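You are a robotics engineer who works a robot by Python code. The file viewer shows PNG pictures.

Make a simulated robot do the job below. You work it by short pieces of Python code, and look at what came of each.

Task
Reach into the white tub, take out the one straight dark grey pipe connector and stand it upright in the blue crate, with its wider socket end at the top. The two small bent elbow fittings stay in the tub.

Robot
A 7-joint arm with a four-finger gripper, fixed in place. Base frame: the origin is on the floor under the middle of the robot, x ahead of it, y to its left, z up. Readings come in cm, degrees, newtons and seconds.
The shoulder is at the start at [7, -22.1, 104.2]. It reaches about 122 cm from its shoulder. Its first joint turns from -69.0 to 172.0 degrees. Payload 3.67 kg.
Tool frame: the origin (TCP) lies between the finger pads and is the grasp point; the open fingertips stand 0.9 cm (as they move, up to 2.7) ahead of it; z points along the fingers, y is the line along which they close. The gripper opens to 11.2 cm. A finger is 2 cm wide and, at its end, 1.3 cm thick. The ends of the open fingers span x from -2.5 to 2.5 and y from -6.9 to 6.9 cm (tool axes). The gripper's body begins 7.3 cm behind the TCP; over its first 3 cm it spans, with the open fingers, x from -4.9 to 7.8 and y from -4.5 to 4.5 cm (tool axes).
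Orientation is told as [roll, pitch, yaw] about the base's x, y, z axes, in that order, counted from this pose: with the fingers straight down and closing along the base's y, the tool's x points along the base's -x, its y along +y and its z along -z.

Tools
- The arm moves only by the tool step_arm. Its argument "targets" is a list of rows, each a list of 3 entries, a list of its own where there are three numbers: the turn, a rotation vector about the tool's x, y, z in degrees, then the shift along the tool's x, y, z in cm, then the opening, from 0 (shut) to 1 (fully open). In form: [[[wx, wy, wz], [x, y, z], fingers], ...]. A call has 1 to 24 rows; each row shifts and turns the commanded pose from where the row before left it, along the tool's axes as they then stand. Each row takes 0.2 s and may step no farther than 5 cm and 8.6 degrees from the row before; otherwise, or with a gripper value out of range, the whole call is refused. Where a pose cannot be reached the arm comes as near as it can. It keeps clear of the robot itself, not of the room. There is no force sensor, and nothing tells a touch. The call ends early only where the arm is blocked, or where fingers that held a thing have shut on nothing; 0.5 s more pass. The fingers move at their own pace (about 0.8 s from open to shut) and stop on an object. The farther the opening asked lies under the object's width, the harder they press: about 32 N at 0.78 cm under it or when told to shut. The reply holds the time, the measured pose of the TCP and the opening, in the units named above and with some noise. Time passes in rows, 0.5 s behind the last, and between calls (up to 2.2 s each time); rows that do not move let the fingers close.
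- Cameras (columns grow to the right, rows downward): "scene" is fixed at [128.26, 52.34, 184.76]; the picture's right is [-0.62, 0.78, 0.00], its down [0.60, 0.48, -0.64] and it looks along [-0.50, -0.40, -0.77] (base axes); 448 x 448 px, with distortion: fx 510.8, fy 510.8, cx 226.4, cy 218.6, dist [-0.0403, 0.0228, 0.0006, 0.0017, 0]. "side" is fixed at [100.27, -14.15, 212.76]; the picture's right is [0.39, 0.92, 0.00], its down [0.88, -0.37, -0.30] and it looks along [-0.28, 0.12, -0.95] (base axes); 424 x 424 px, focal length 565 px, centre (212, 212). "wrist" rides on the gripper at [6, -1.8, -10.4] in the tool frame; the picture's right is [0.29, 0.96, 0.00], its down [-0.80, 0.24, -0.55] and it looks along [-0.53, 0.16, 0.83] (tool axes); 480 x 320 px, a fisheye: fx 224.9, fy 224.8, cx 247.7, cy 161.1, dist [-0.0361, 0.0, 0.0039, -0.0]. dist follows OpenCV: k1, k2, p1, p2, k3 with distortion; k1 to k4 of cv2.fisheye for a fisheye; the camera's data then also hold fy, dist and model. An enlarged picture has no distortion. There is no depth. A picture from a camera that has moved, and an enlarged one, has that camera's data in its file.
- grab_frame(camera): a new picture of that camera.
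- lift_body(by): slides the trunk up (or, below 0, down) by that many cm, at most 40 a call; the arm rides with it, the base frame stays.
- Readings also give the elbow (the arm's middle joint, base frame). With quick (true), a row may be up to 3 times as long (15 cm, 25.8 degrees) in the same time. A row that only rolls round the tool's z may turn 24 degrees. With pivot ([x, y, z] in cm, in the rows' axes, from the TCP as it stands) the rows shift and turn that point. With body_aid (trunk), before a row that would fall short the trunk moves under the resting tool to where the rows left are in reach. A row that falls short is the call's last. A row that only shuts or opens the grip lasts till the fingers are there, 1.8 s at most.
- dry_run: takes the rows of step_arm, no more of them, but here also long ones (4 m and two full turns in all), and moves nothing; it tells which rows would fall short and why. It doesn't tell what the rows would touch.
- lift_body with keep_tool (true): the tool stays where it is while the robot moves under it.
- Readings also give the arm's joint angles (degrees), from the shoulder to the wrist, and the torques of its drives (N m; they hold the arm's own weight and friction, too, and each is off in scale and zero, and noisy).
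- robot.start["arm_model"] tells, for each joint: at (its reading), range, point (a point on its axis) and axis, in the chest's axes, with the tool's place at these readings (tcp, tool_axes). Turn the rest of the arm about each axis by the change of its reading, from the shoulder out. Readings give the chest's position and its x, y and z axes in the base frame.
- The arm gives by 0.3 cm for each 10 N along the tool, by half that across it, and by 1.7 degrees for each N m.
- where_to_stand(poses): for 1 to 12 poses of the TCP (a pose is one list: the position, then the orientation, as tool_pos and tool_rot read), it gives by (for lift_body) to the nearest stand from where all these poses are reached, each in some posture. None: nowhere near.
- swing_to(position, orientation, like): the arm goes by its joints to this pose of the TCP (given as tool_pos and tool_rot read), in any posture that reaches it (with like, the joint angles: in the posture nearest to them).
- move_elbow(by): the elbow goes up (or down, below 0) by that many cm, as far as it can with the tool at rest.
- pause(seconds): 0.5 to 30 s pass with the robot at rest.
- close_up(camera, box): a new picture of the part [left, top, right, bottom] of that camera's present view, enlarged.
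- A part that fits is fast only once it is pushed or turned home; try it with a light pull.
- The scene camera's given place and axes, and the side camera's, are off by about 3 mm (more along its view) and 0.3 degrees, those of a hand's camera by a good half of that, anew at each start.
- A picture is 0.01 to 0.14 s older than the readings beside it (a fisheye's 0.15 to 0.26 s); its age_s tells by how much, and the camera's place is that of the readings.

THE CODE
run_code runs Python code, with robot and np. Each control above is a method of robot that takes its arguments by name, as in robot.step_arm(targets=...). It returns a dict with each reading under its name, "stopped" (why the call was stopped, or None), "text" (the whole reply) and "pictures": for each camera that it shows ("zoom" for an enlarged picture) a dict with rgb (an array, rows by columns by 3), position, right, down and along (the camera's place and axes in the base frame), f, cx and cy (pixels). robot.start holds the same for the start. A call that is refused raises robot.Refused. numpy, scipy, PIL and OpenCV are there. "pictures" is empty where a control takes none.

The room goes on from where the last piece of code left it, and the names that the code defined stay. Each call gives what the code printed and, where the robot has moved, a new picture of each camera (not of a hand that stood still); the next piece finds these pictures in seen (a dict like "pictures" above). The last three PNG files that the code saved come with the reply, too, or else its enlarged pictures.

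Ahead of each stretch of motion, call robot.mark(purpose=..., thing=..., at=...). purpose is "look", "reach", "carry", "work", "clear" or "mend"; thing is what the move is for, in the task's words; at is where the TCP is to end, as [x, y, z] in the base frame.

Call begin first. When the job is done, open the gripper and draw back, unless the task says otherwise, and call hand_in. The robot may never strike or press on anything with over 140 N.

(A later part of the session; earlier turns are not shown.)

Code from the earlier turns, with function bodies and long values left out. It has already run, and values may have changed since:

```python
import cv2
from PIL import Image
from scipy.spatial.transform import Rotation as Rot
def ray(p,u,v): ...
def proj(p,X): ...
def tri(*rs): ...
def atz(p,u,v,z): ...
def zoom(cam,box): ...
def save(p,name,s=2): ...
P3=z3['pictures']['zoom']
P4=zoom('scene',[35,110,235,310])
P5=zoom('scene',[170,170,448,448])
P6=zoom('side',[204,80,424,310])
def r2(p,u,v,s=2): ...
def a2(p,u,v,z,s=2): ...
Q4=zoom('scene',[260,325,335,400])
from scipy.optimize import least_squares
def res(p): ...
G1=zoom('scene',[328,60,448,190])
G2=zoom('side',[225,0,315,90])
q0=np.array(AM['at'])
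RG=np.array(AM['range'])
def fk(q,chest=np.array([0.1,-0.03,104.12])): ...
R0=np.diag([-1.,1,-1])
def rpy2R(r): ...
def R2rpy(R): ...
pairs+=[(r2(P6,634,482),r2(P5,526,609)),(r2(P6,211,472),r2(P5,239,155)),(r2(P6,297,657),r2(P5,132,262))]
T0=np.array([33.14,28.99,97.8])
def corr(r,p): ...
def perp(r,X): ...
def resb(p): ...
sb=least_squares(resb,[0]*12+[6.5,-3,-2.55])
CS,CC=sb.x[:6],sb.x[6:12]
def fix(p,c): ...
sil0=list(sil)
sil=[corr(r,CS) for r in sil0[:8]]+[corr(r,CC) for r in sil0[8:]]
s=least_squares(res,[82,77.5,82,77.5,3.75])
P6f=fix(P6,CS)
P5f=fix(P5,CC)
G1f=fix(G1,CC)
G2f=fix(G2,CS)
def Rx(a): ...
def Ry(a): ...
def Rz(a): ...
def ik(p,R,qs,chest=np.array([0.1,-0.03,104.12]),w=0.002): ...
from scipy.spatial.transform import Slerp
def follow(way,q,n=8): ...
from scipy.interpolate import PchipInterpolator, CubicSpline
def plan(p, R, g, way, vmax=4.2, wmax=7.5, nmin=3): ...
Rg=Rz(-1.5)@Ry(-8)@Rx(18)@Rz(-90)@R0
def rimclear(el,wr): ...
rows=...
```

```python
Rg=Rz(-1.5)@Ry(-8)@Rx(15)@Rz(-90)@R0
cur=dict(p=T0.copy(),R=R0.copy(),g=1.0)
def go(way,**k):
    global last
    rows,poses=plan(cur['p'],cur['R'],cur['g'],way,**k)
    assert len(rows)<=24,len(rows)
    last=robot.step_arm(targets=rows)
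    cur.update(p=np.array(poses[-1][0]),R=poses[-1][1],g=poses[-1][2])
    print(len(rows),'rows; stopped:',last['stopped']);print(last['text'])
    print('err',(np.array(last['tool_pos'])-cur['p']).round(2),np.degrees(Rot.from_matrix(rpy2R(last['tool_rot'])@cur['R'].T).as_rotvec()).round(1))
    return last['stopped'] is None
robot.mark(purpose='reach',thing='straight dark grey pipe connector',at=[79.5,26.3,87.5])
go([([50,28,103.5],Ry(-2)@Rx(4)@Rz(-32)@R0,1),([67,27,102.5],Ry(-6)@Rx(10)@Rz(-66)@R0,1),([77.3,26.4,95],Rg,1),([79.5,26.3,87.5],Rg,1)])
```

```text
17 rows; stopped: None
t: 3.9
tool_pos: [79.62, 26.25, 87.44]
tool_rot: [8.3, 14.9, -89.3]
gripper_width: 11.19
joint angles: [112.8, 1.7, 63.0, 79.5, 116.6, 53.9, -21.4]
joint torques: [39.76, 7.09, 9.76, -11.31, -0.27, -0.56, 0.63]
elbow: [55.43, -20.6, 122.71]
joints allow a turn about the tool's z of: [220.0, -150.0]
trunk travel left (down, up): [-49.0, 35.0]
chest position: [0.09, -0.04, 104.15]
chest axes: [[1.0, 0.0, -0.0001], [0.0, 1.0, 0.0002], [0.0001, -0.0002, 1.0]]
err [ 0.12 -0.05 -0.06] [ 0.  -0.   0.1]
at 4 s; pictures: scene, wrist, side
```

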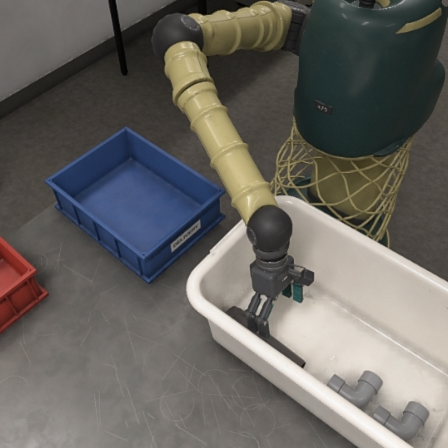

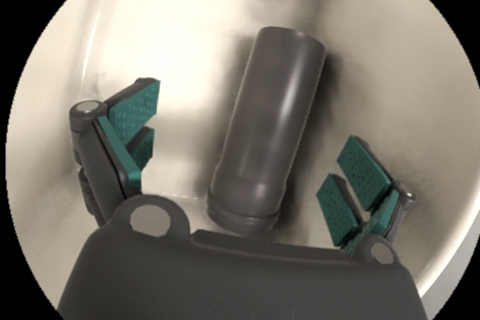

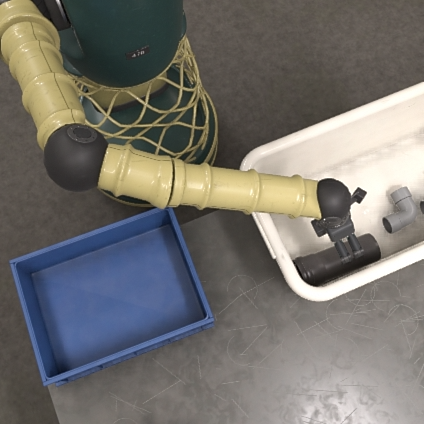

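```python
W0=seen['wrist'];W1=zoom('wrist',[110,15,440,245]);S1=zoom('side',[295,190,395,290]);C1=zoom('scene',[205,240,335,370])
print(W1['rgb'].shape,{a:b for a,b in W1.items() if a!='rgb'})
save(W1,'a.png',3);save(S1,'b.png');save(C1,'c.png')
```

```text
(480, 480, 3) {'position': array([76.22, 29.37, 98.65]), 'right': array([0.9454, 0.2524, 0.2061]), 'down': array([ 0.1674, -0.9189,  0.3572]), 'along': array([ 0.2795, -0.3032, -0.911 ]), 'f': 190.1, 'cx': 170.5, 'cy': 302.8, 'age_s': 0.189}
at 4 s; pictures: a.png, b.png, c.png
```

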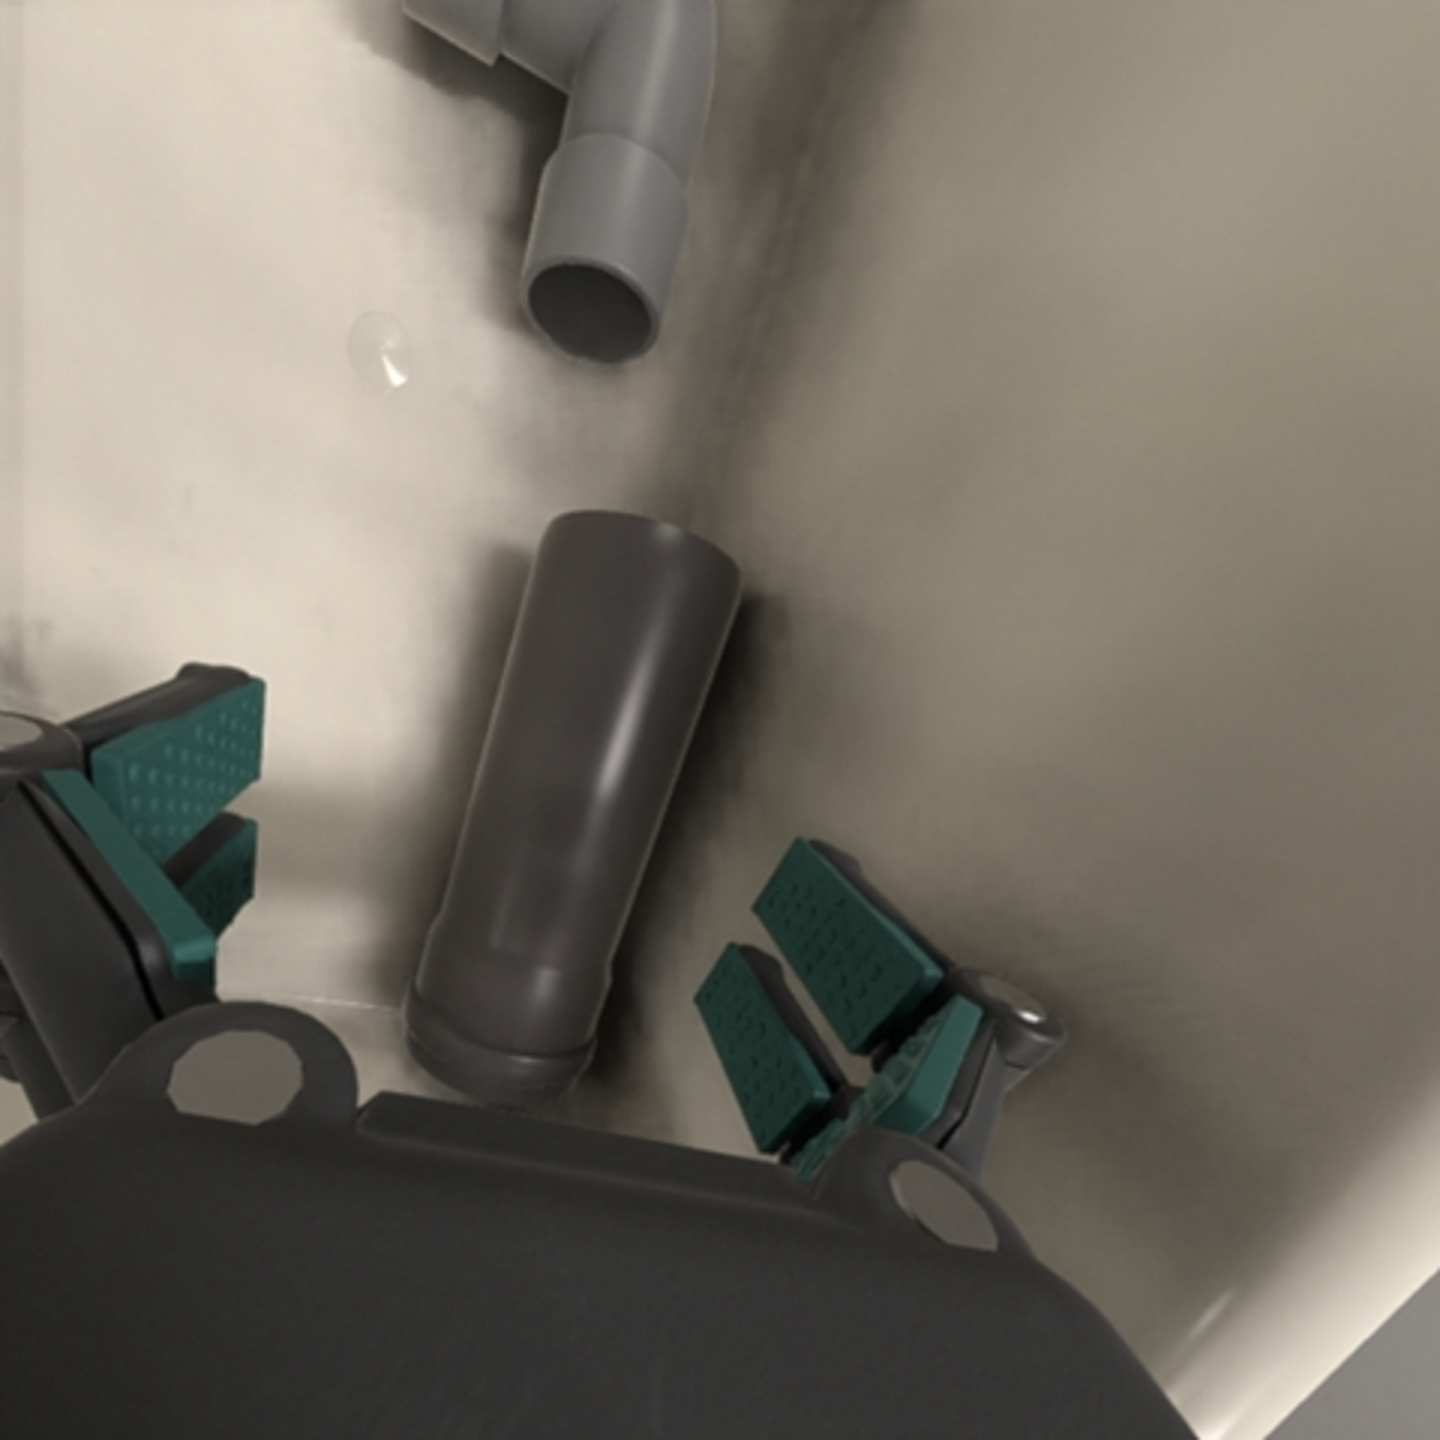

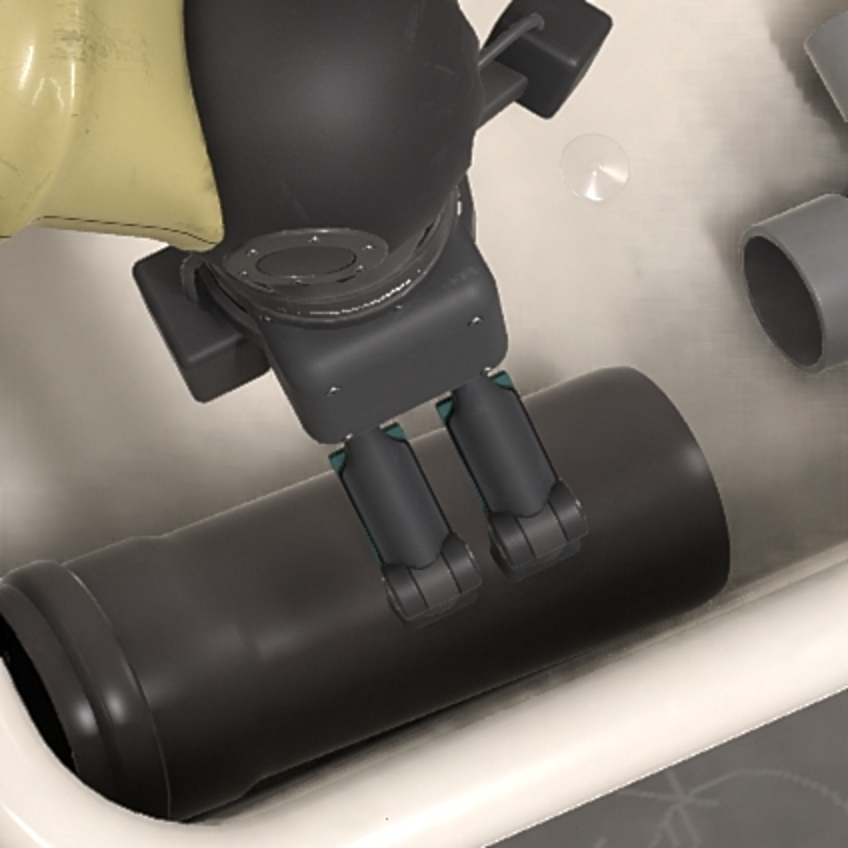

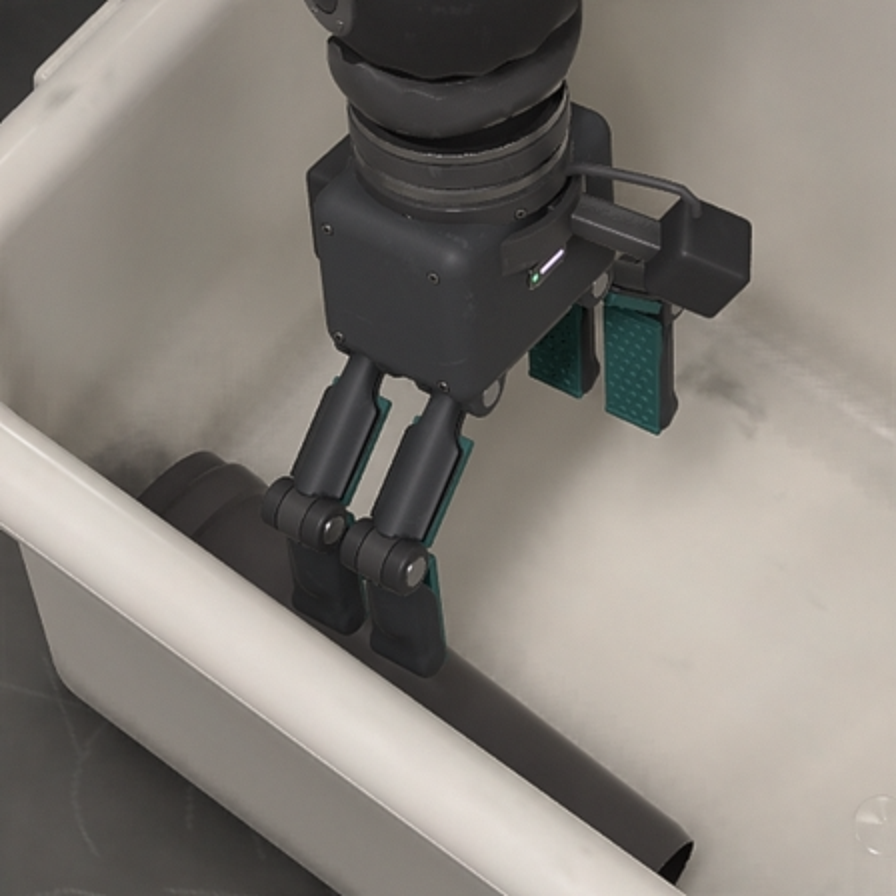

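```python
Tm=np.array(last['tool_pos']);Rm=rpy2R(last['tool_rot'])
pad=[((2.45,-5.6,.85),(264,682)),((2.45,5.6,.85),(797,839)),((.5,5.6,.85),(752,907)),((-.5,5.6,.85),(730,943)),((-2.45,5.6,.85),(694,998)),((.5,-5.6,.85),(260,775)),((-.5,-5.6,.85),(256,822)),((-2.45,-5.6,.85),(252,895))]
for X,u in pad: print(X,u,((proj(W1,Tm+Rm@X)+.5)*3-.5).round())
print('side knuckles',((proj(fix(S1,CS),[Tm+Rm@[x,6.9,-4] for x in(-2.56,2.56)])+.5)*2-.5).round())
print('scene knuckle (415,571), pad (657,434)',((proj(fix(C1,CC),[Tm+Rm@[2.56,6.9,-4],Tm+Rm@[2.45,-5.6,.85]])+.5)*2-.5).round())
print('mark',tri(r2(W1,379,350,3),r2(fix(S1,CS),595,167),r2(fix(Q4,CC),870,415)))
def edges(P,A,B,r,ts,half=6):
    # silhouette points of a dark cylinder near the model's
    from scipy.ndimage import map_coordinates,gaussian_filter1d
    g=P['rgb'].astype(float).mean(2);a=(B-A)/np.linalg.norm(B-A);out=[]
    for t in ts:
        C=A+(B-A)*t;v=P['position']-C;v=v-a*(v@a);D=np.linalg.norm(v);v/=D;n=np.cross(a,v)
        for sg in(-1,1):
            X=C+r*(v*r/D+sg*n*np.sqrt(1-(r/D)**2));u=proj(P,X)[0];d=proj(P,X+a)[0]-u;d=np.array([-d[1],d[0]])/np.linalg.norm(d)
            if d@(u-proj(P,C)[0])<0:d=-d
            k=np.arange(-half,half,.1);pr=map_coordinates(g,[u[1]+k*d[1],u[0]+k*d[0]],order=1)
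            out.append(u+d*k[np.argmax(gaussian_filter1d(pr,5,order=1))])
    return np.array(out)
E=edges(W1,np.array([83.6,20,77.6]),np.array([84.2,38,77.1]),3.75,np.linspace(.15,.8,6))
print((E*3+1).round())
silw=[ray(W1,*e) for e in E]
sil=silw+[corr(r,CS) for r in sil0[:8]]+[corr(r,CC) for r in sil0[8:]]
s=least_squares(res,[83,77.5,83,77.5,3.75]);print(s.x.round(2),np.round(s.fun,2))
print('rim top wrist',[a2(W1,*q,z,3) for q in[(1439,1270),(1265,1438)] for z in (96,96.5,97)])
print('floor/wall crease',[a2(W1,*q,z,3) for q in[(745,370),(800,160)] for z in (73.5,74,75)])
```

```text
(2.45, -5.6, 0.85) (264, 682) [[269. 677.]]
(2.45, 5.6, 0.85) (797, 839) [[797. 833.]]
(0.5, 5.6, 0.85) (752, 907) [[751. 905.]]
(-0.5, 5.6, 0.85) (730, 943) [[731. 938.]]
(-2.45, 5.6, 0.85) (694, 998) [[694. 995.]]
(0.5, -5.6, 0.85) (260, 775) [[263. 774.]]
(-0.5, -5.6, 0.85) (256, 822) [[260. 817.]]
(-2.45, -5.6, 0.85) (252, 895) [[256. 891.]]
side knuckles [[393. 601.]
 [575. 513.]]
scene knuckle (415,571), pad (657,434) [[414. 579.]
 [656. 442.]]
mark (array([74.16, 39.93, 73.07]), [0.03, 0.16, 0.15])
[[454. 883.]
 [615. 933.]
 [468. 827.]
 [635. 878.]
 [484. 767.]
 [656. 819.]
 [501. 704.]
 [678. 757.]
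 [518. 638.]
 [701. 691.]
 [536. 566.]
 [727. 620.]]
[83.63 77.21 84.17 76.6   3.6 ] [-0.12 -0.1  -0.1  -0.1  -0.11 -0.08 -0.12 -0.09 -0.13 -0.08 -0.09 -0.05
  0.13  0.18  0.16  0.07  0.14  0.11  0.09  0.12  0.11  0.04  0.    0.03]
rim top wrist [array([90.75, 25.78, 96.  ]), array([88.01, 26.46, 96.5 ]), array([85.27, 27.14, 97.  ]), array([90.69, 22.3 , 96.  ]), array([87.96, 23.63, 96.5 ]), array([85.23, 24.97, 97.  ])]
floor/wall crease [array([87.16, 43.81, 73.5 ]), array([86.94, 43.52, 74.  ]), array([86.51, 42.95, 75.  ]), array([86.78, 49.69, 73.5 ]), array([86.57, 49.29, 74.  ]), array([86.15, 48.48, 75.  ])]
at 4 s; pictures: none, as the robot has not moved
```

```python
W2=zoom('wrist',[215,15,345,145]);W3=zoom('wrist',[190,120,320,250])
def res2(p):
    A=np.array([p[0],20,p[1]]);B=np.array([p[2],38,p[3]]);a=(B-A)/np.linalg.norm(B-A);out=[]
    for i,(o,d) in enumerate(sil):
        n=np.cross(a,d);n/=np.linalg.norm(n);out.append(abs((o-A)@n)-(p[4] if i<len(silw) else p[5]))
    return out
s=least_squares(res2,[83,77.5,83,77.5,3.75,3.75]);print(s.x.round(2),np.round(s.fun,2))
PA=np.array([s.x[0],20,s.x[1]]);PB=np.array([s.x[2],38,s.x[3]]);U=(PB-PA)/np.linalg.norm(PB-PA)
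def overlay(P,E0,U,name,s=2,prof=((0,3.55),(.7,3.75),(5,3.75),(10,3.75),(14.6,3.75),(15.3,4.0),(17.9,4.35),(19,4.35),(20.4,4.0))):
    im=np.array(Image.fromarray(P['rgb']).resize((P['rgb'].shape[1]*s,P['rgb'].shape[0]*s),Image.BICUBIC))
    e1=np.cross(U,[1,0,0]);e1/=np.linalg.norm(e1);e2=np.cross(U,e1);th=np.linspace(0,2*np.pi,48,endpoint=False)[:,None]
    for d,r in prof:
        for u in (proj(P,E0-U*d+r*(np.cos(th)*e1+np.sin(th)*e2))+.5)*s-.5: cv2.circle(im,(int(round(u[0])),int(round(u[1]))),1,(255,0,0),-1)
    Image.fromarray(im).save(name)
E0=PA+U*16.3
overlay(W2,E0,U,'a.png');overlay(W3,E0,U,'b.png');overlay(fix(S1,CS),E0,U,'c.png')
```

```text
[83.63 77.18 84.2  76.59  3.51  3.71] [-0.03  0.   -0.   -0.   -0.    0.01 -0.02  0.   -0.02  0.    0.02  0.03
  0.03  0.09  0.07 -0.01  0.02 -0.01 -0.03 -0.01  0.02 -0.04 -0.08 -0.05]
at 4 s; pictures: a.png, b.png, c.png
```

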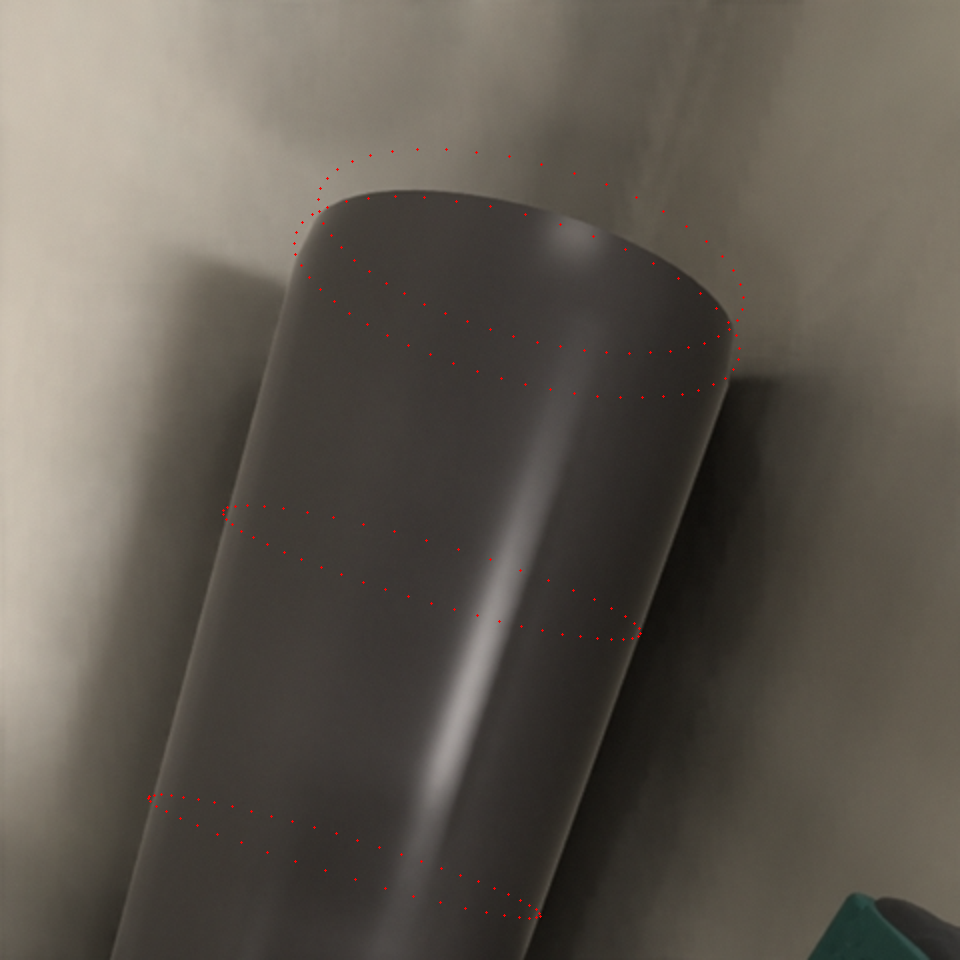

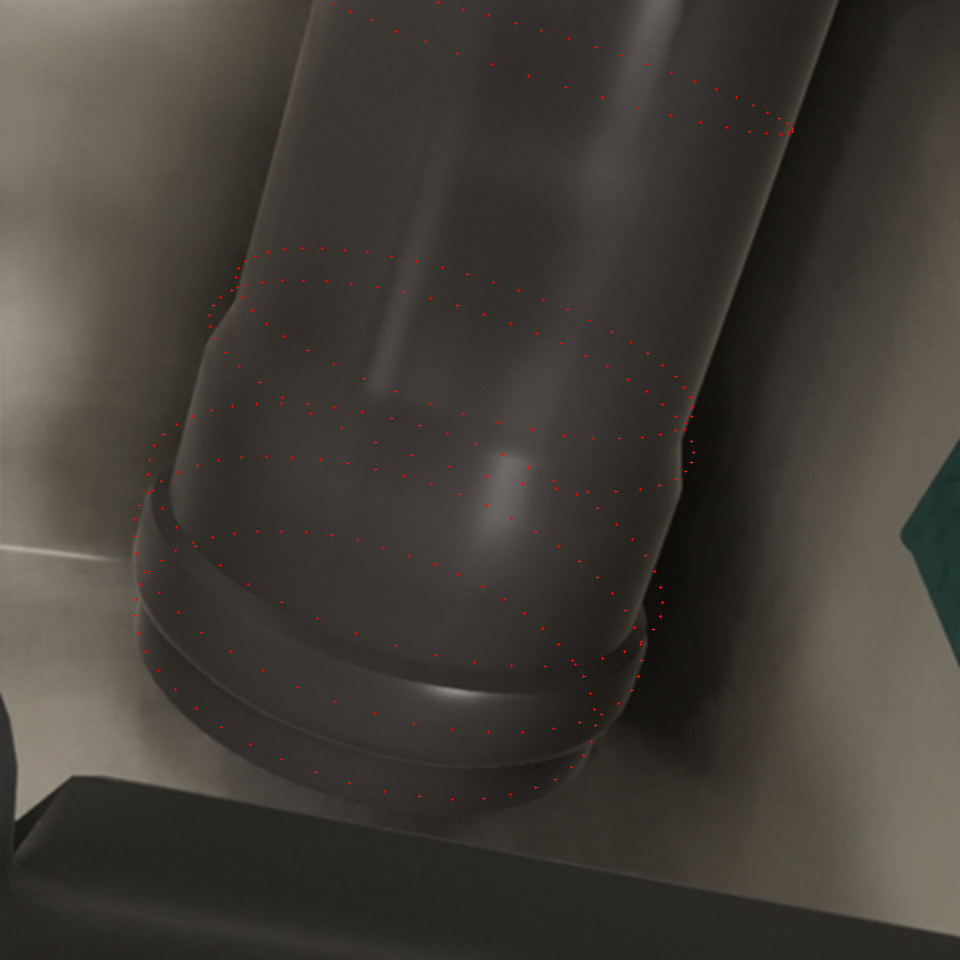

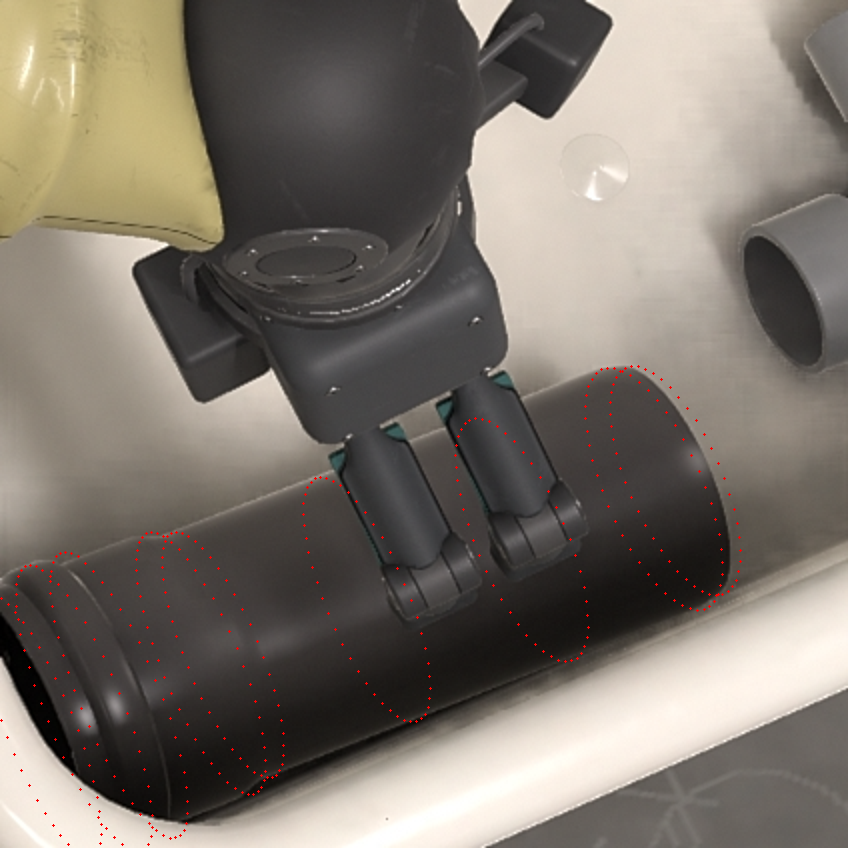

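```python
print(Rg@[-2.5,5.6,.9],Rg@[-2.5,6.9,.9])
robot.mark(purpose='reach',thing='straight dark grey pipe connector',at=[80.8,26.3,80.1])
go([([80.8,26.3,80.1],Rg,1)],vmax=1.8)
W4=zoom('wrist',[200,40,440,280]);save(W4,'a.png');S2=zoom('side',[295,200,395,300]);save(S2,'b.png')
```

```text
[ 5.6974531  -2.33181842 -0.72225418] [ 6.98436044 -2.36551727 -0.54132915]
6 rows; stopped: None
t: 5.5
tool_pos: [80.8, 26.26, 80.06]
tool_rot: [8.3, 14.8, -89.3]
gripper_width: 11.19
joint angles: [108.2, 0.2, 60.0, 77.4, 114.2, 49.9, -21.8]
joint torques: [39.48, 5.99, 9.0, -11.35, -0.32, -0.5, 0.57]
elbow: [57.01, -19.16, 118.97]
joints allow a turn about the tool's z of: [220.0, -150.0]
trunk travel left (down, up): [-49.0, 35.0]
chest position: [0.16, 0.13, 104.32]
chest axes: [[1.0, 0.0, -0.0003], [0.0, 1.0, 0.0001], [0.0003, -0.0001, 1.0]]
err [ 0.   -0.04 -0.04] [-0.1 -0.   0.1]
at 6 s; pictures: scene, wrist, side, a.png, b.png
```

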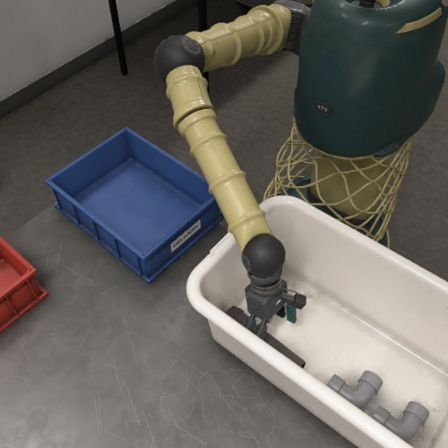

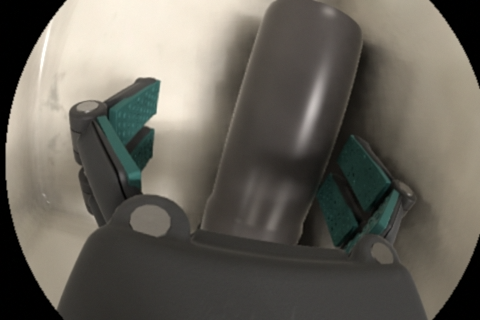

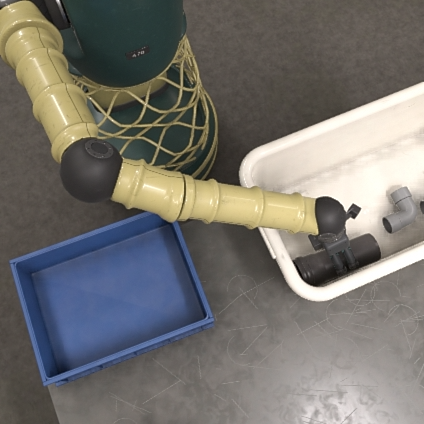

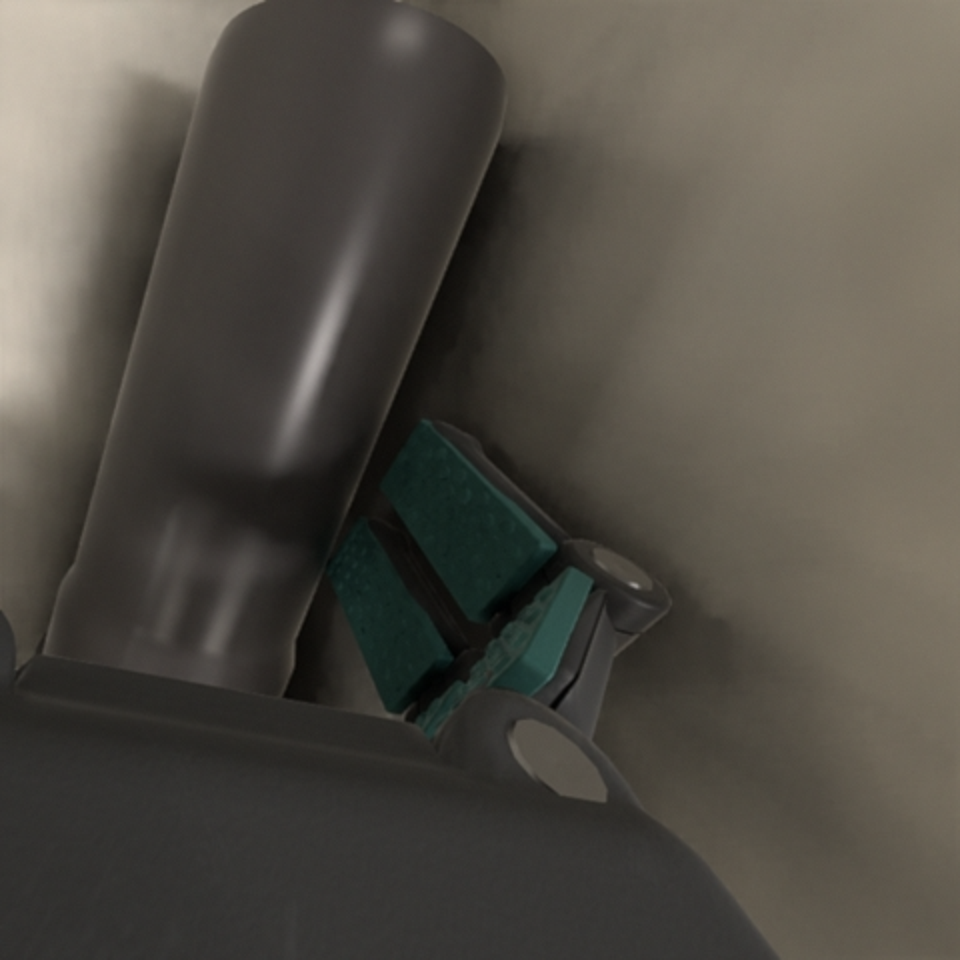

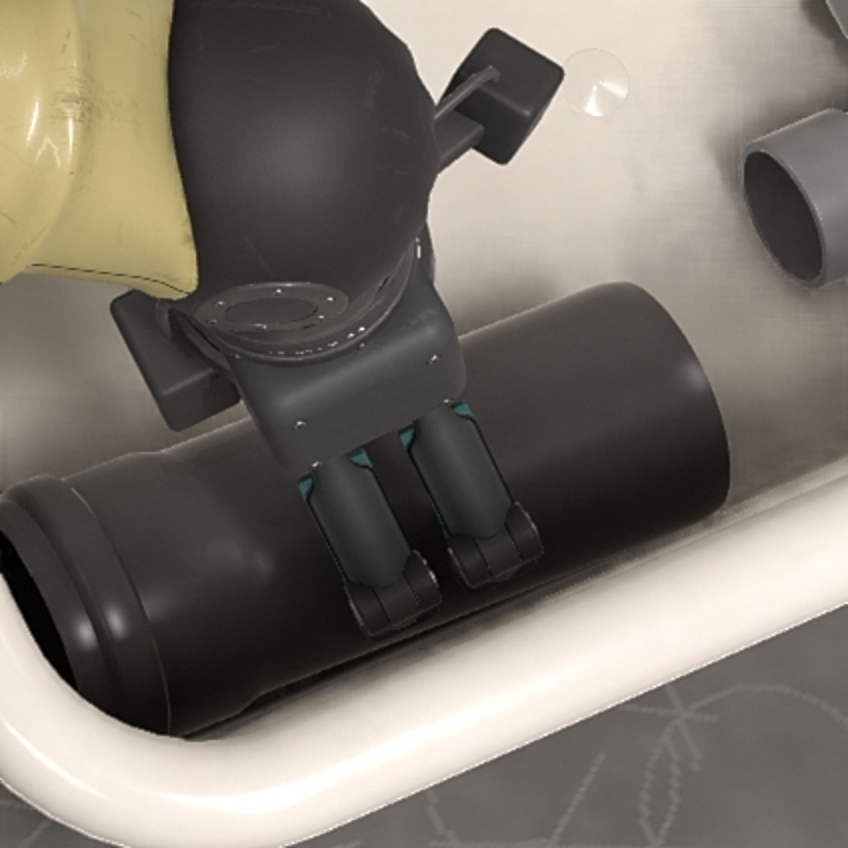

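```python
robot.mark(purpose='work',thing='straight dark grey pipe connector (roll it off the tub wall)',at=[77.8,26.3,80.4])
go([([77.8,26.3,80.4],Rg,1)],vmax=0.7)
S2=zoom('side',[295,200,395,300]);save(S2,'b.png')
```

```text
7 rows; stopped: None
t: 7.3
tool_pos: [77.86, 26.31, 80.45]
tool_rot: [8.4, 14.8, -89.3]
gripper_width: 11.19
joint angles: [110.2, 0.8, 59.4, 82.5, 112.8, 48.2, -17.5]
joint torques: [39.15, 5.8, 8.83, -11.21, -0.26, -0.36, 0.54]
elbow: [56.34, -19.76, 120.23]
joints allow a turn about the tool's z of: [220.0, -150.0]
trunk travel left (down, up): [-49.0, 35.0]
chest position: [0.15, 0.13, 104.32]
chest axes: [[1.0, 0.0, -0.0002], [0.0, 1.0, 0.0001], [0.0002, -0.0001, 1.0]]
err [0.06 0.01 0.05] [-0.  -0.1  0. ]
at 7 s; pictures: scene, wrist, side, b.png
```

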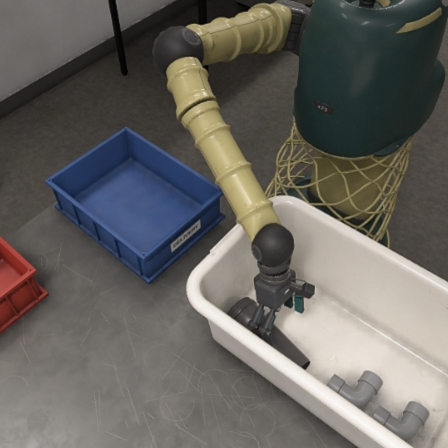

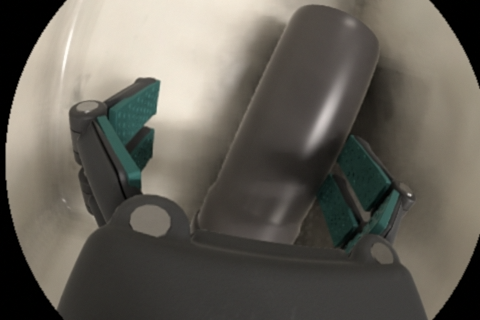

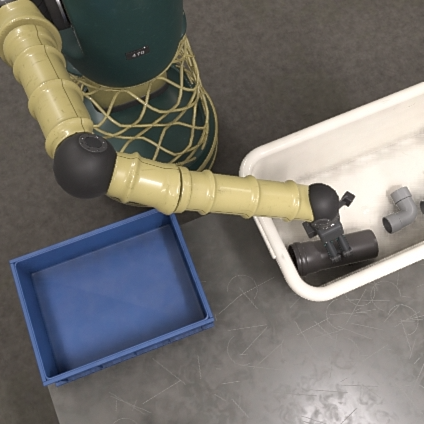

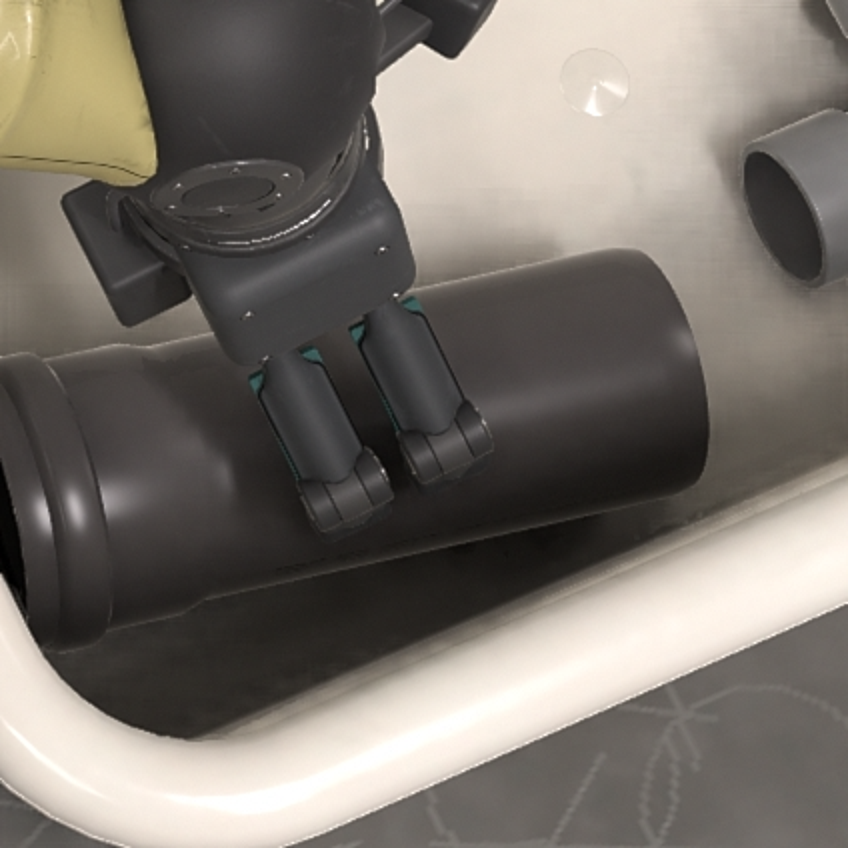

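```python
S2f=fix(S2,CS)
up=np.array([a2(S2f,u,v,z) for u,v,z in[(150,345,77.5),(420,285,77.3),(590,250,77.1)]]);lo=np.array([a2(S2f,u,v,z) for u,v,z in[(205,600,76.6),(470,541,76.4),(670,495,76.2)]])
mid=(up+lo)/2;print(mid)
W5=zoom('wrist',[150,0,430,260])
E=edges(W5,mid[0],mid[2],3.7,np.linspace(.1,.9,6),half=10);silw=[ray(W5,*e) for e in E]
sil=silw+[r2(S2f,*q) for q in[(150,345),(420,285),(590,250),(205,600),(400,557),(670,495)]]
s=least_squares(res2,[80,77.,83,76.5,3.7,3.7],loss='soft_l1',f_scale=.05);print(s.x.round(2),np.round(s.fun,2))
PA=np.array([s.x[0],20,s.x[1]]);PB=np.array([s.x[2],38,s.x[3]]);U=(PB-PA)/np.linalg.norm(PB-PA);print(U,np.degrees(np.arctan2(U[0],U[1])))
E0=PA+U*16.1
prof=((0,3.5),(.7,3.7),(5,3.7),(10,3.7),(14.7,3.7),(15.4,3.95),(17.9,4.3),(19,4.3),(20.3,3.95))
overlay(W5,E0,U,'a.png',prof=prof);overlay(fix(zoom('side',[280,195,390,305]),CS),E0,U,'b.png',prof=prof)
```

```text
[[80.595 21.83  77.05 ]
 [82.015 29.84  76.85 ]
 [83.02  35.445 76.65 ]]
[80.33 77.38 83.48 76.62  3.54  3.75] [ 0.   -0.04  0.01  0.74 -0.01 -0.   -0.01 -0.03 -0.01 -0.01  0.02  0.02
 -0.    0.03 -0.03 -0.    0.02 -0.02]
[ 0.17207567  0.98420942 -0.04149428] 9.91715226975365
at 7 s; pictures: a.png, b.png
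```

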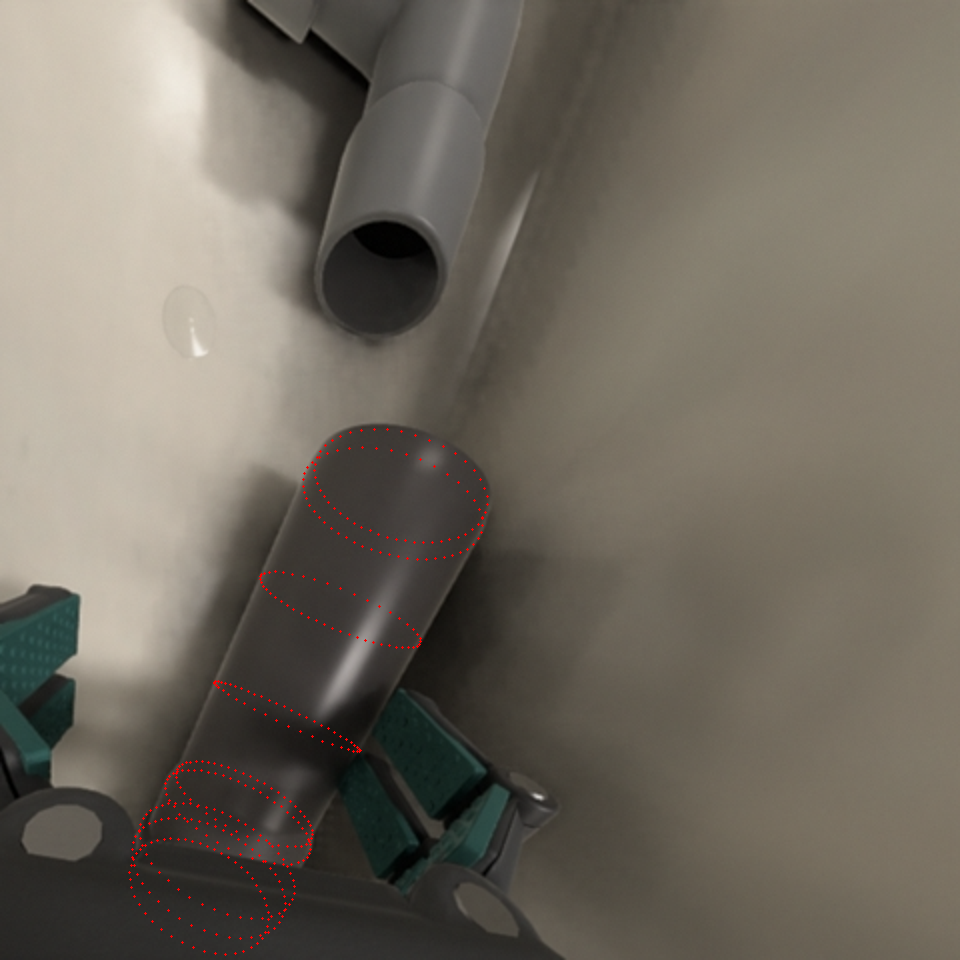

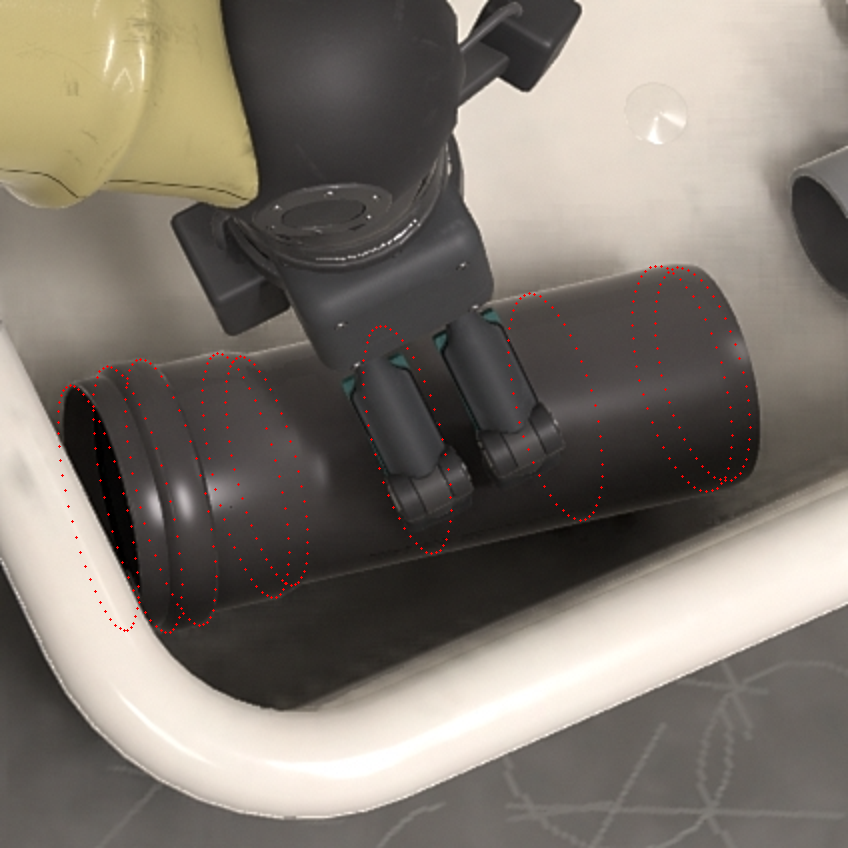

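```python
Rg2=Rz(-9.9)@Ry(-6)@Rx(15)@Rz(-90)@R0
q=np.array(last['joint angles']);q,e=ik(np.array([81.05,25.9,77.2]),Rg2,q);pts=fk(q)[2];print(pts[3],pts[5],rimclear(pts[3],pts[5]))
robot.mark(purpose='reach',thing='straight dark grey pipe connector',at=[81.05,25.9,77.2])
rows,poses=plan(cur['p'],cur['R'],1,[([80.4,26.1,80.2],Rg2,.9),([80.9,26,78.8],Rg2,.8),([81.05,25.9,77.2],Rg2,.8)],vmax=1.3)
rows+=[[[0,0,0],[0,0,0],0.0]]
last=robot.step_arm(targets=rows);cur.update(p=np.array(poses[-1][0]),R=poses[-1][1],g=0.0)
print(len(rows),last['stopped'],last['text'])
S2=zoom('side',[280,195,390,305]);save(S2,'b.png')
```

```text
[ 57.24706906 -18.34930094 117.76532403] [77.86291897 20.64256198 98.47969841] 1.2279284374195978
8 None t: 10.0
tool_pos: [80.95, 25.87, 77.27]
tool_rot: [6.0, 14.9, -98.2]
gripper_width: 7.46
joint angles: [107.6, -0.9, 57.4, 76.7, 114.8, 48.3, -13.5]
joint torques: [39.77, 5.9, 8.39, -11.45, -0.34, -0.46, 0.47]
elbow: [57.24, -18.03, 117.95]
joints allow a turn about the tool's z of: [210.0, -160.0]
trunk travel left (down, up): [-49.0, 35.0]
chest position: [-0.01, 0.04, 104.02]
chest axes: [[1.0, 0.0, -0.0002], [0.0, 1.0, 0.0001], [0.0002, -0.0001, 1.0]]
at 10 s; pictures: scene, wrist, side, b.png
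```

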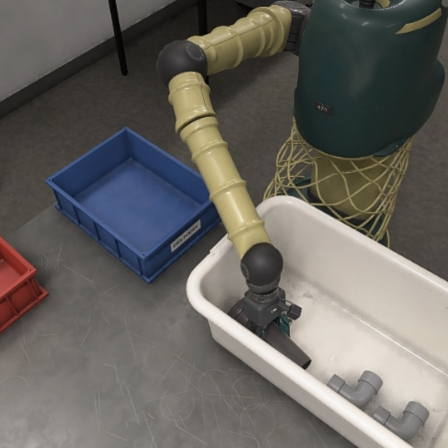

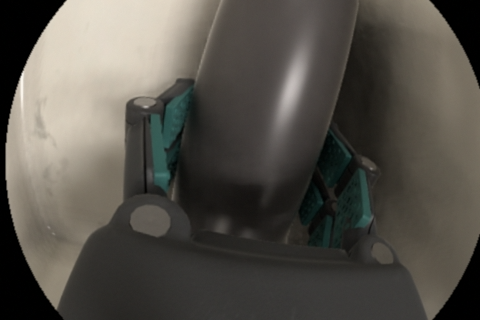

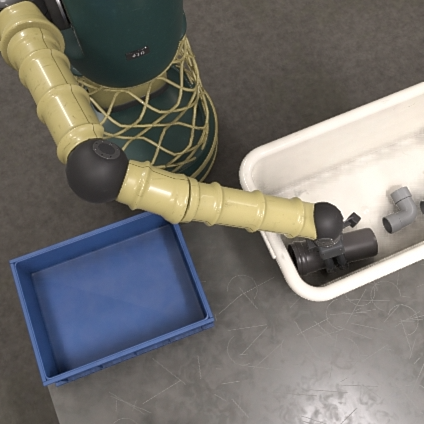

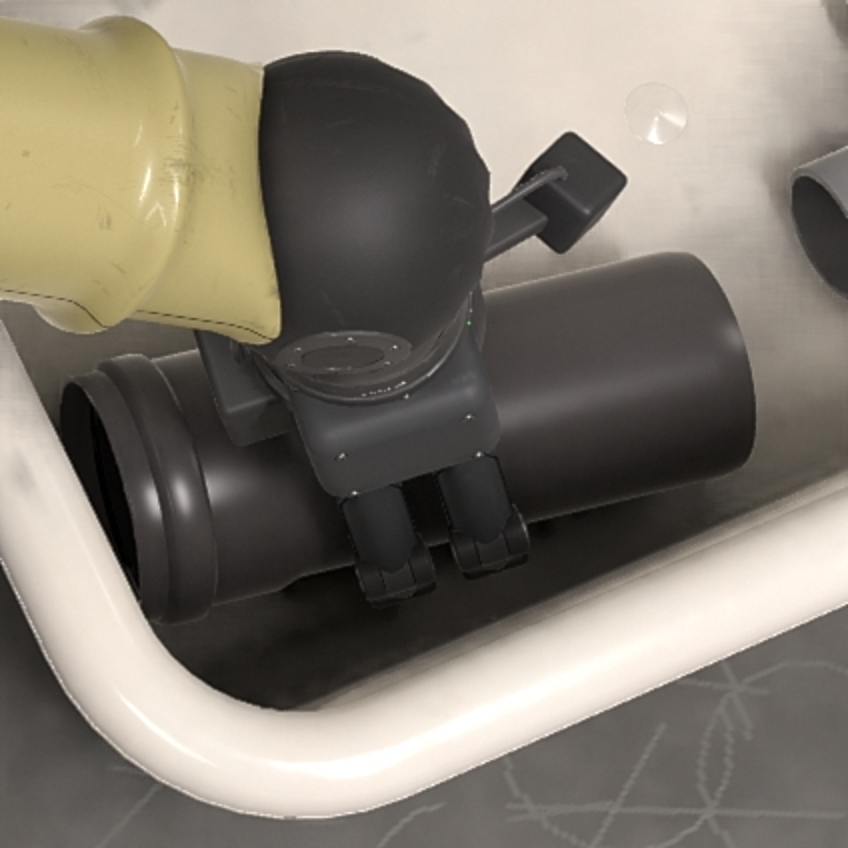

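```python
Wg=seen['wrist']
Ug=np.array([np.sin(np.radians(9.7)),np.cos(np.radians(9.7)),-0.036]);Ug/=np.linalg.norm(Ug)
Ut=Rg2.T@Ug;print(Ut)
def upright(Ut,head):
    # tool orientation with Ut straight down and the fingers heading 'head' deg (base yaw)
    h=np.array([0,0,1.])-Ut*Ut[2];h/=np.linalg.norm(h);H=np.array([np.cos(np.radians(head)),np.sin(np.radians(head)),0]);D=np.array([0,0,-1.])
    return np.stack([D,H,np.cross(D,H)],1)@np.stack([Ut,h,np.cross(Ut,h)],1).T
Rp=upright(Ut,-72);print(R2rpy(Rp),Rp[:,2])
sl=Slerp([0,1],Rot.from_matrix([Rg2,Rp]));S=lambda t:sl(t).as_matrix()
way=[([78.5,26.3,90],S(0.02),0),([75.5,22,104],S(.17),0),([74,6,110],S(.5),0),([73,-17,106],S(.87),0),([72.5,-29.5,97],Rp,0),([72.5,-31,88],Rp,0)]
rows,poses=plan(cur['p'],cur['R'],0,way,vmax=4.5);print(len(rows));print(robot.dry_run(targets=rows)['text'])
def loop(c,z): 
    c=np.array(c,float);return np.array([np.r_[c[i]+(c[(i+1)%4]-c[i])*t,z] for i in range(4) for t in np.linspace(0,1,60)])
TR=loop([(57,10.2),(91,10.2),(91,70),(57,70)],95);CR=loop([(55.8,-45.2),(57.2,-7.3),(85,-8.3),(83.7,-46.4)],84)
def spheres(p,R,pts):
    L=[(p+R@Ut*t,4.4) for t in np.linspace(-10.3,10.3,9)]+[(p+R@[0,0,z],5.3) for z in(-3,-8,-13)]+[(p+R@[6.5,-2,-11.3],2.4),(p+R@[-3.5,0,-10],2.6),(pts[5],4.6)]
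    return L+[(pts[5]+(pts[3]-pts[5])*t,4.5+2*t) for t in np.linspace(0,1,12)]
q=np.array(last['joint angles'])
for p,R,g in poses:
    q,e=ik(p,R,q);L=spheres(p,R,fk(q)[2])
    print(p.round(1),q.round(),[round(min(np.linalg.norm(X-c,axis=1).min()-r-w for c,r in L),1) for X,w in((TR,1.6),(CR,1))])
```

```text
[ 0.95612856 -0.00722987  0.29285816]
[  1.41418955 -72.96550567 -73.47905067] [ 0.29546842 -0.9093583  -0.29285816]
23
every row is in reach
[80.7 26.  78.9] [109.  -1.  58.  77. 115.  49. -13.] [np.float64(2.9), np.float64(19.0)]
[80.  26.2 82.4] [111.  -0.  59.  79. 116.  51. -13.] [np.float64(5.9), np.float64(18.7)]
[79.2 26.3 86.8] [114.   0.  61.  79. 118.  54. -13.] [np.float64(3.7), np.float64(19.0)]
[78.3 26.3 91.2] [117.   1.  62.  80. 120.  57. -13.] [np.float64(0.7), np.float64(20.0)]
[77.4 25.6 95.5] [120.   1.  64.  80. 121.  62. -14.] [np.float64(-0.4), np.float64(21.2)]
[76.5 24.3 99.7] [123.   1.  64.  79. 123.  67. -15.] [np.float64(1.7), np.float64(22.9)]
[ 75.6  22.4 103.6] [126.   1.  64.  79. 124.  74. -18.] [np.float64(5.6), np.float64(24.9)]
[ 75.   19.1 106.3] [129.   1.  63.  79. 124.  80. -21.] [np.float64(7.9), np.float64(26.2)]
[ 74.6  15.2 108.1] [132.   1.  62.  81. 123.  85. -24.] [np.float64(7.8), np.float64(27.1)]
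[ 74.3  11.  109.4] [134.   2.  59.  83. 121.  90. -27.] [np.float64(5.9), np.float64(26.2)]
[ 74.    6.6 110. ] [136.   4.  57.  86. 118.  93. -30.] [np.float64(2.6), np.float64(23.2)]
[ 73.8   2.1 109.8] [138.   5.  54.  89. 115.  95. -32.] [np.float64(0.9), np.float64(18.7)]
[ 73.6  -2.3 109.4] [139.   6.  50.  93. 111.  96. -34.] [np.float64(3.0), np.float64(14.4)]
[ 73.4  -6.7 108.6] [140.   7.  47.  97. 107.  97. -36.] [np.float64(7.3), np.float64(10.8)]
[ 73.2 -11.  107.7] [141.   8.  43. 101. 103.  97. -37.] [np.float64(12.1), np.float64(8.5)]
[ 73.1 -15.3 106.5] [142.   9.  40. 105.  98.  97. -37.] [np.float64(13.6), np.float64(8.1)]
[ 72.9 -19.5 105.1] [142.  10.  36. 108.  93.  97. -37.] [np.float64(15.9), np.float64(9.4)]
[ 72.7 -23.5 103. ] [142.  11.  32. 111.  89.  96. -36.] [np.float64(15.2), np.float64(9.3)]
[ 72.6 -27.1 100.4] [140.  12.  28. 113.  84.  95. -34.] [np.float64(15.1), np.float64(7.9)]
[ 72.5 -29.6  96.8] [138.  12.  25. 115.  81.  94. -31.] [np.float64(15.1), np.float64(6.6)]
[ 72.5 -30.6  92.4] [134.  12.  24. 115.  79.  94. -27.] [np.float64(14.9), np.float64(6.4)]
[ 72.5 -31.   89.5] [131.  12.  23. 114.  78.  93. -25.] [np.float64(14.8), np.float64(6.3)]
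[ 72.5 -31.   88. ] [130.  12.  23. 114.  77.  93. -24.] [np.float64(14.9), np.float64(5.4)]
at 10 s; pictures: scene, wrist, side
```

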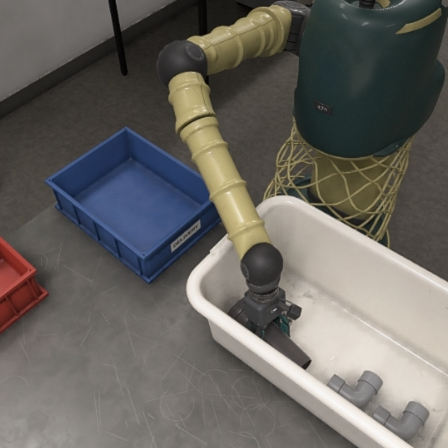

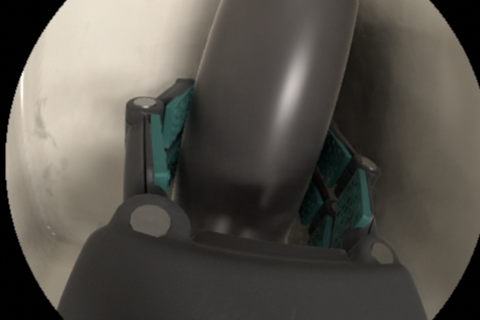

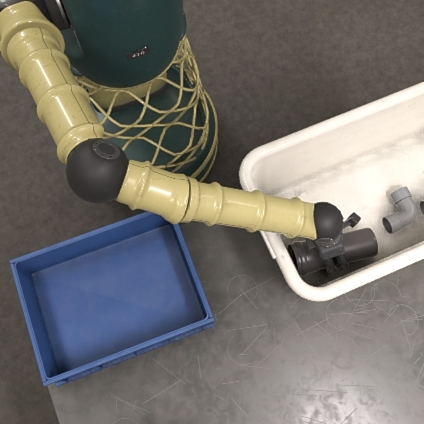

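```python
way=[([78.5,27.3,90.5],S(0.03),0),([75.5,22.5,104.5],S(.17),0),([74,5,111.5],S(.5),0),([73,-17,106],S(.87),0),([72.5,-29.5,97],Rp,0),([72.5,-31,87.5],Rp,0)]
robot.mark(purpose='carry',thing='straight dark grey pipe connector',at=[72.5,-31,87.5])
go(way,vmax=4.6)
S3=fix(zoom('side',[45,225,195,375]),CS);C3=fix(zoom('scene',[65,115,205,255]),CC)
prof=((0,3.5),(.7,3.75),(5,3.75),(14.8,3.75),(18.1,4.35),(20.5,4.0))
Tm=np.array(last['tool_pos']);Rm=rpy2R(last['tool_rot'])
overlay(S3,Tm+Rm@Ut*10.3,Rm@Ut,'a.png',prof=prof);overlay(C3,Tm+Rm@Ut*10.3,Rm@Ut,'b.png',prof=prof)
```

```text
23 rows; stopped: None
t: 15.1
tool_pos: [72.46, -31.19, 87.35]
tool_rot: [1.3, -72.8, -73.3]
gripper_width: 7.46
joint angles: [129.3, 11.6, 22.5, 113.8, 77.2, 92.8, -23.3]
joint torques: [34.14, 0.15, 2.97, -10.53, -0.83, 1.18, 0.51]
elbow: [49.11, -31.41, 134.12]
joints allow a turn about the tool's z of: [200.0, -150.0]
trunk travel left (down, up): [-49.0, 35.0]
chest position: [-0.01, 0.06, 104.25]
chest axes: [[1.0, -0.0001, -0.0001], [0.0001, 1.0, 0.0003], [0.0001, -0.0003, 1.0]]
err [-0.04 -0.19 -0.15] [0.1 0.1 0.1]
at 15 s; pictures: scene, wrist, side, a.png, b.png
```

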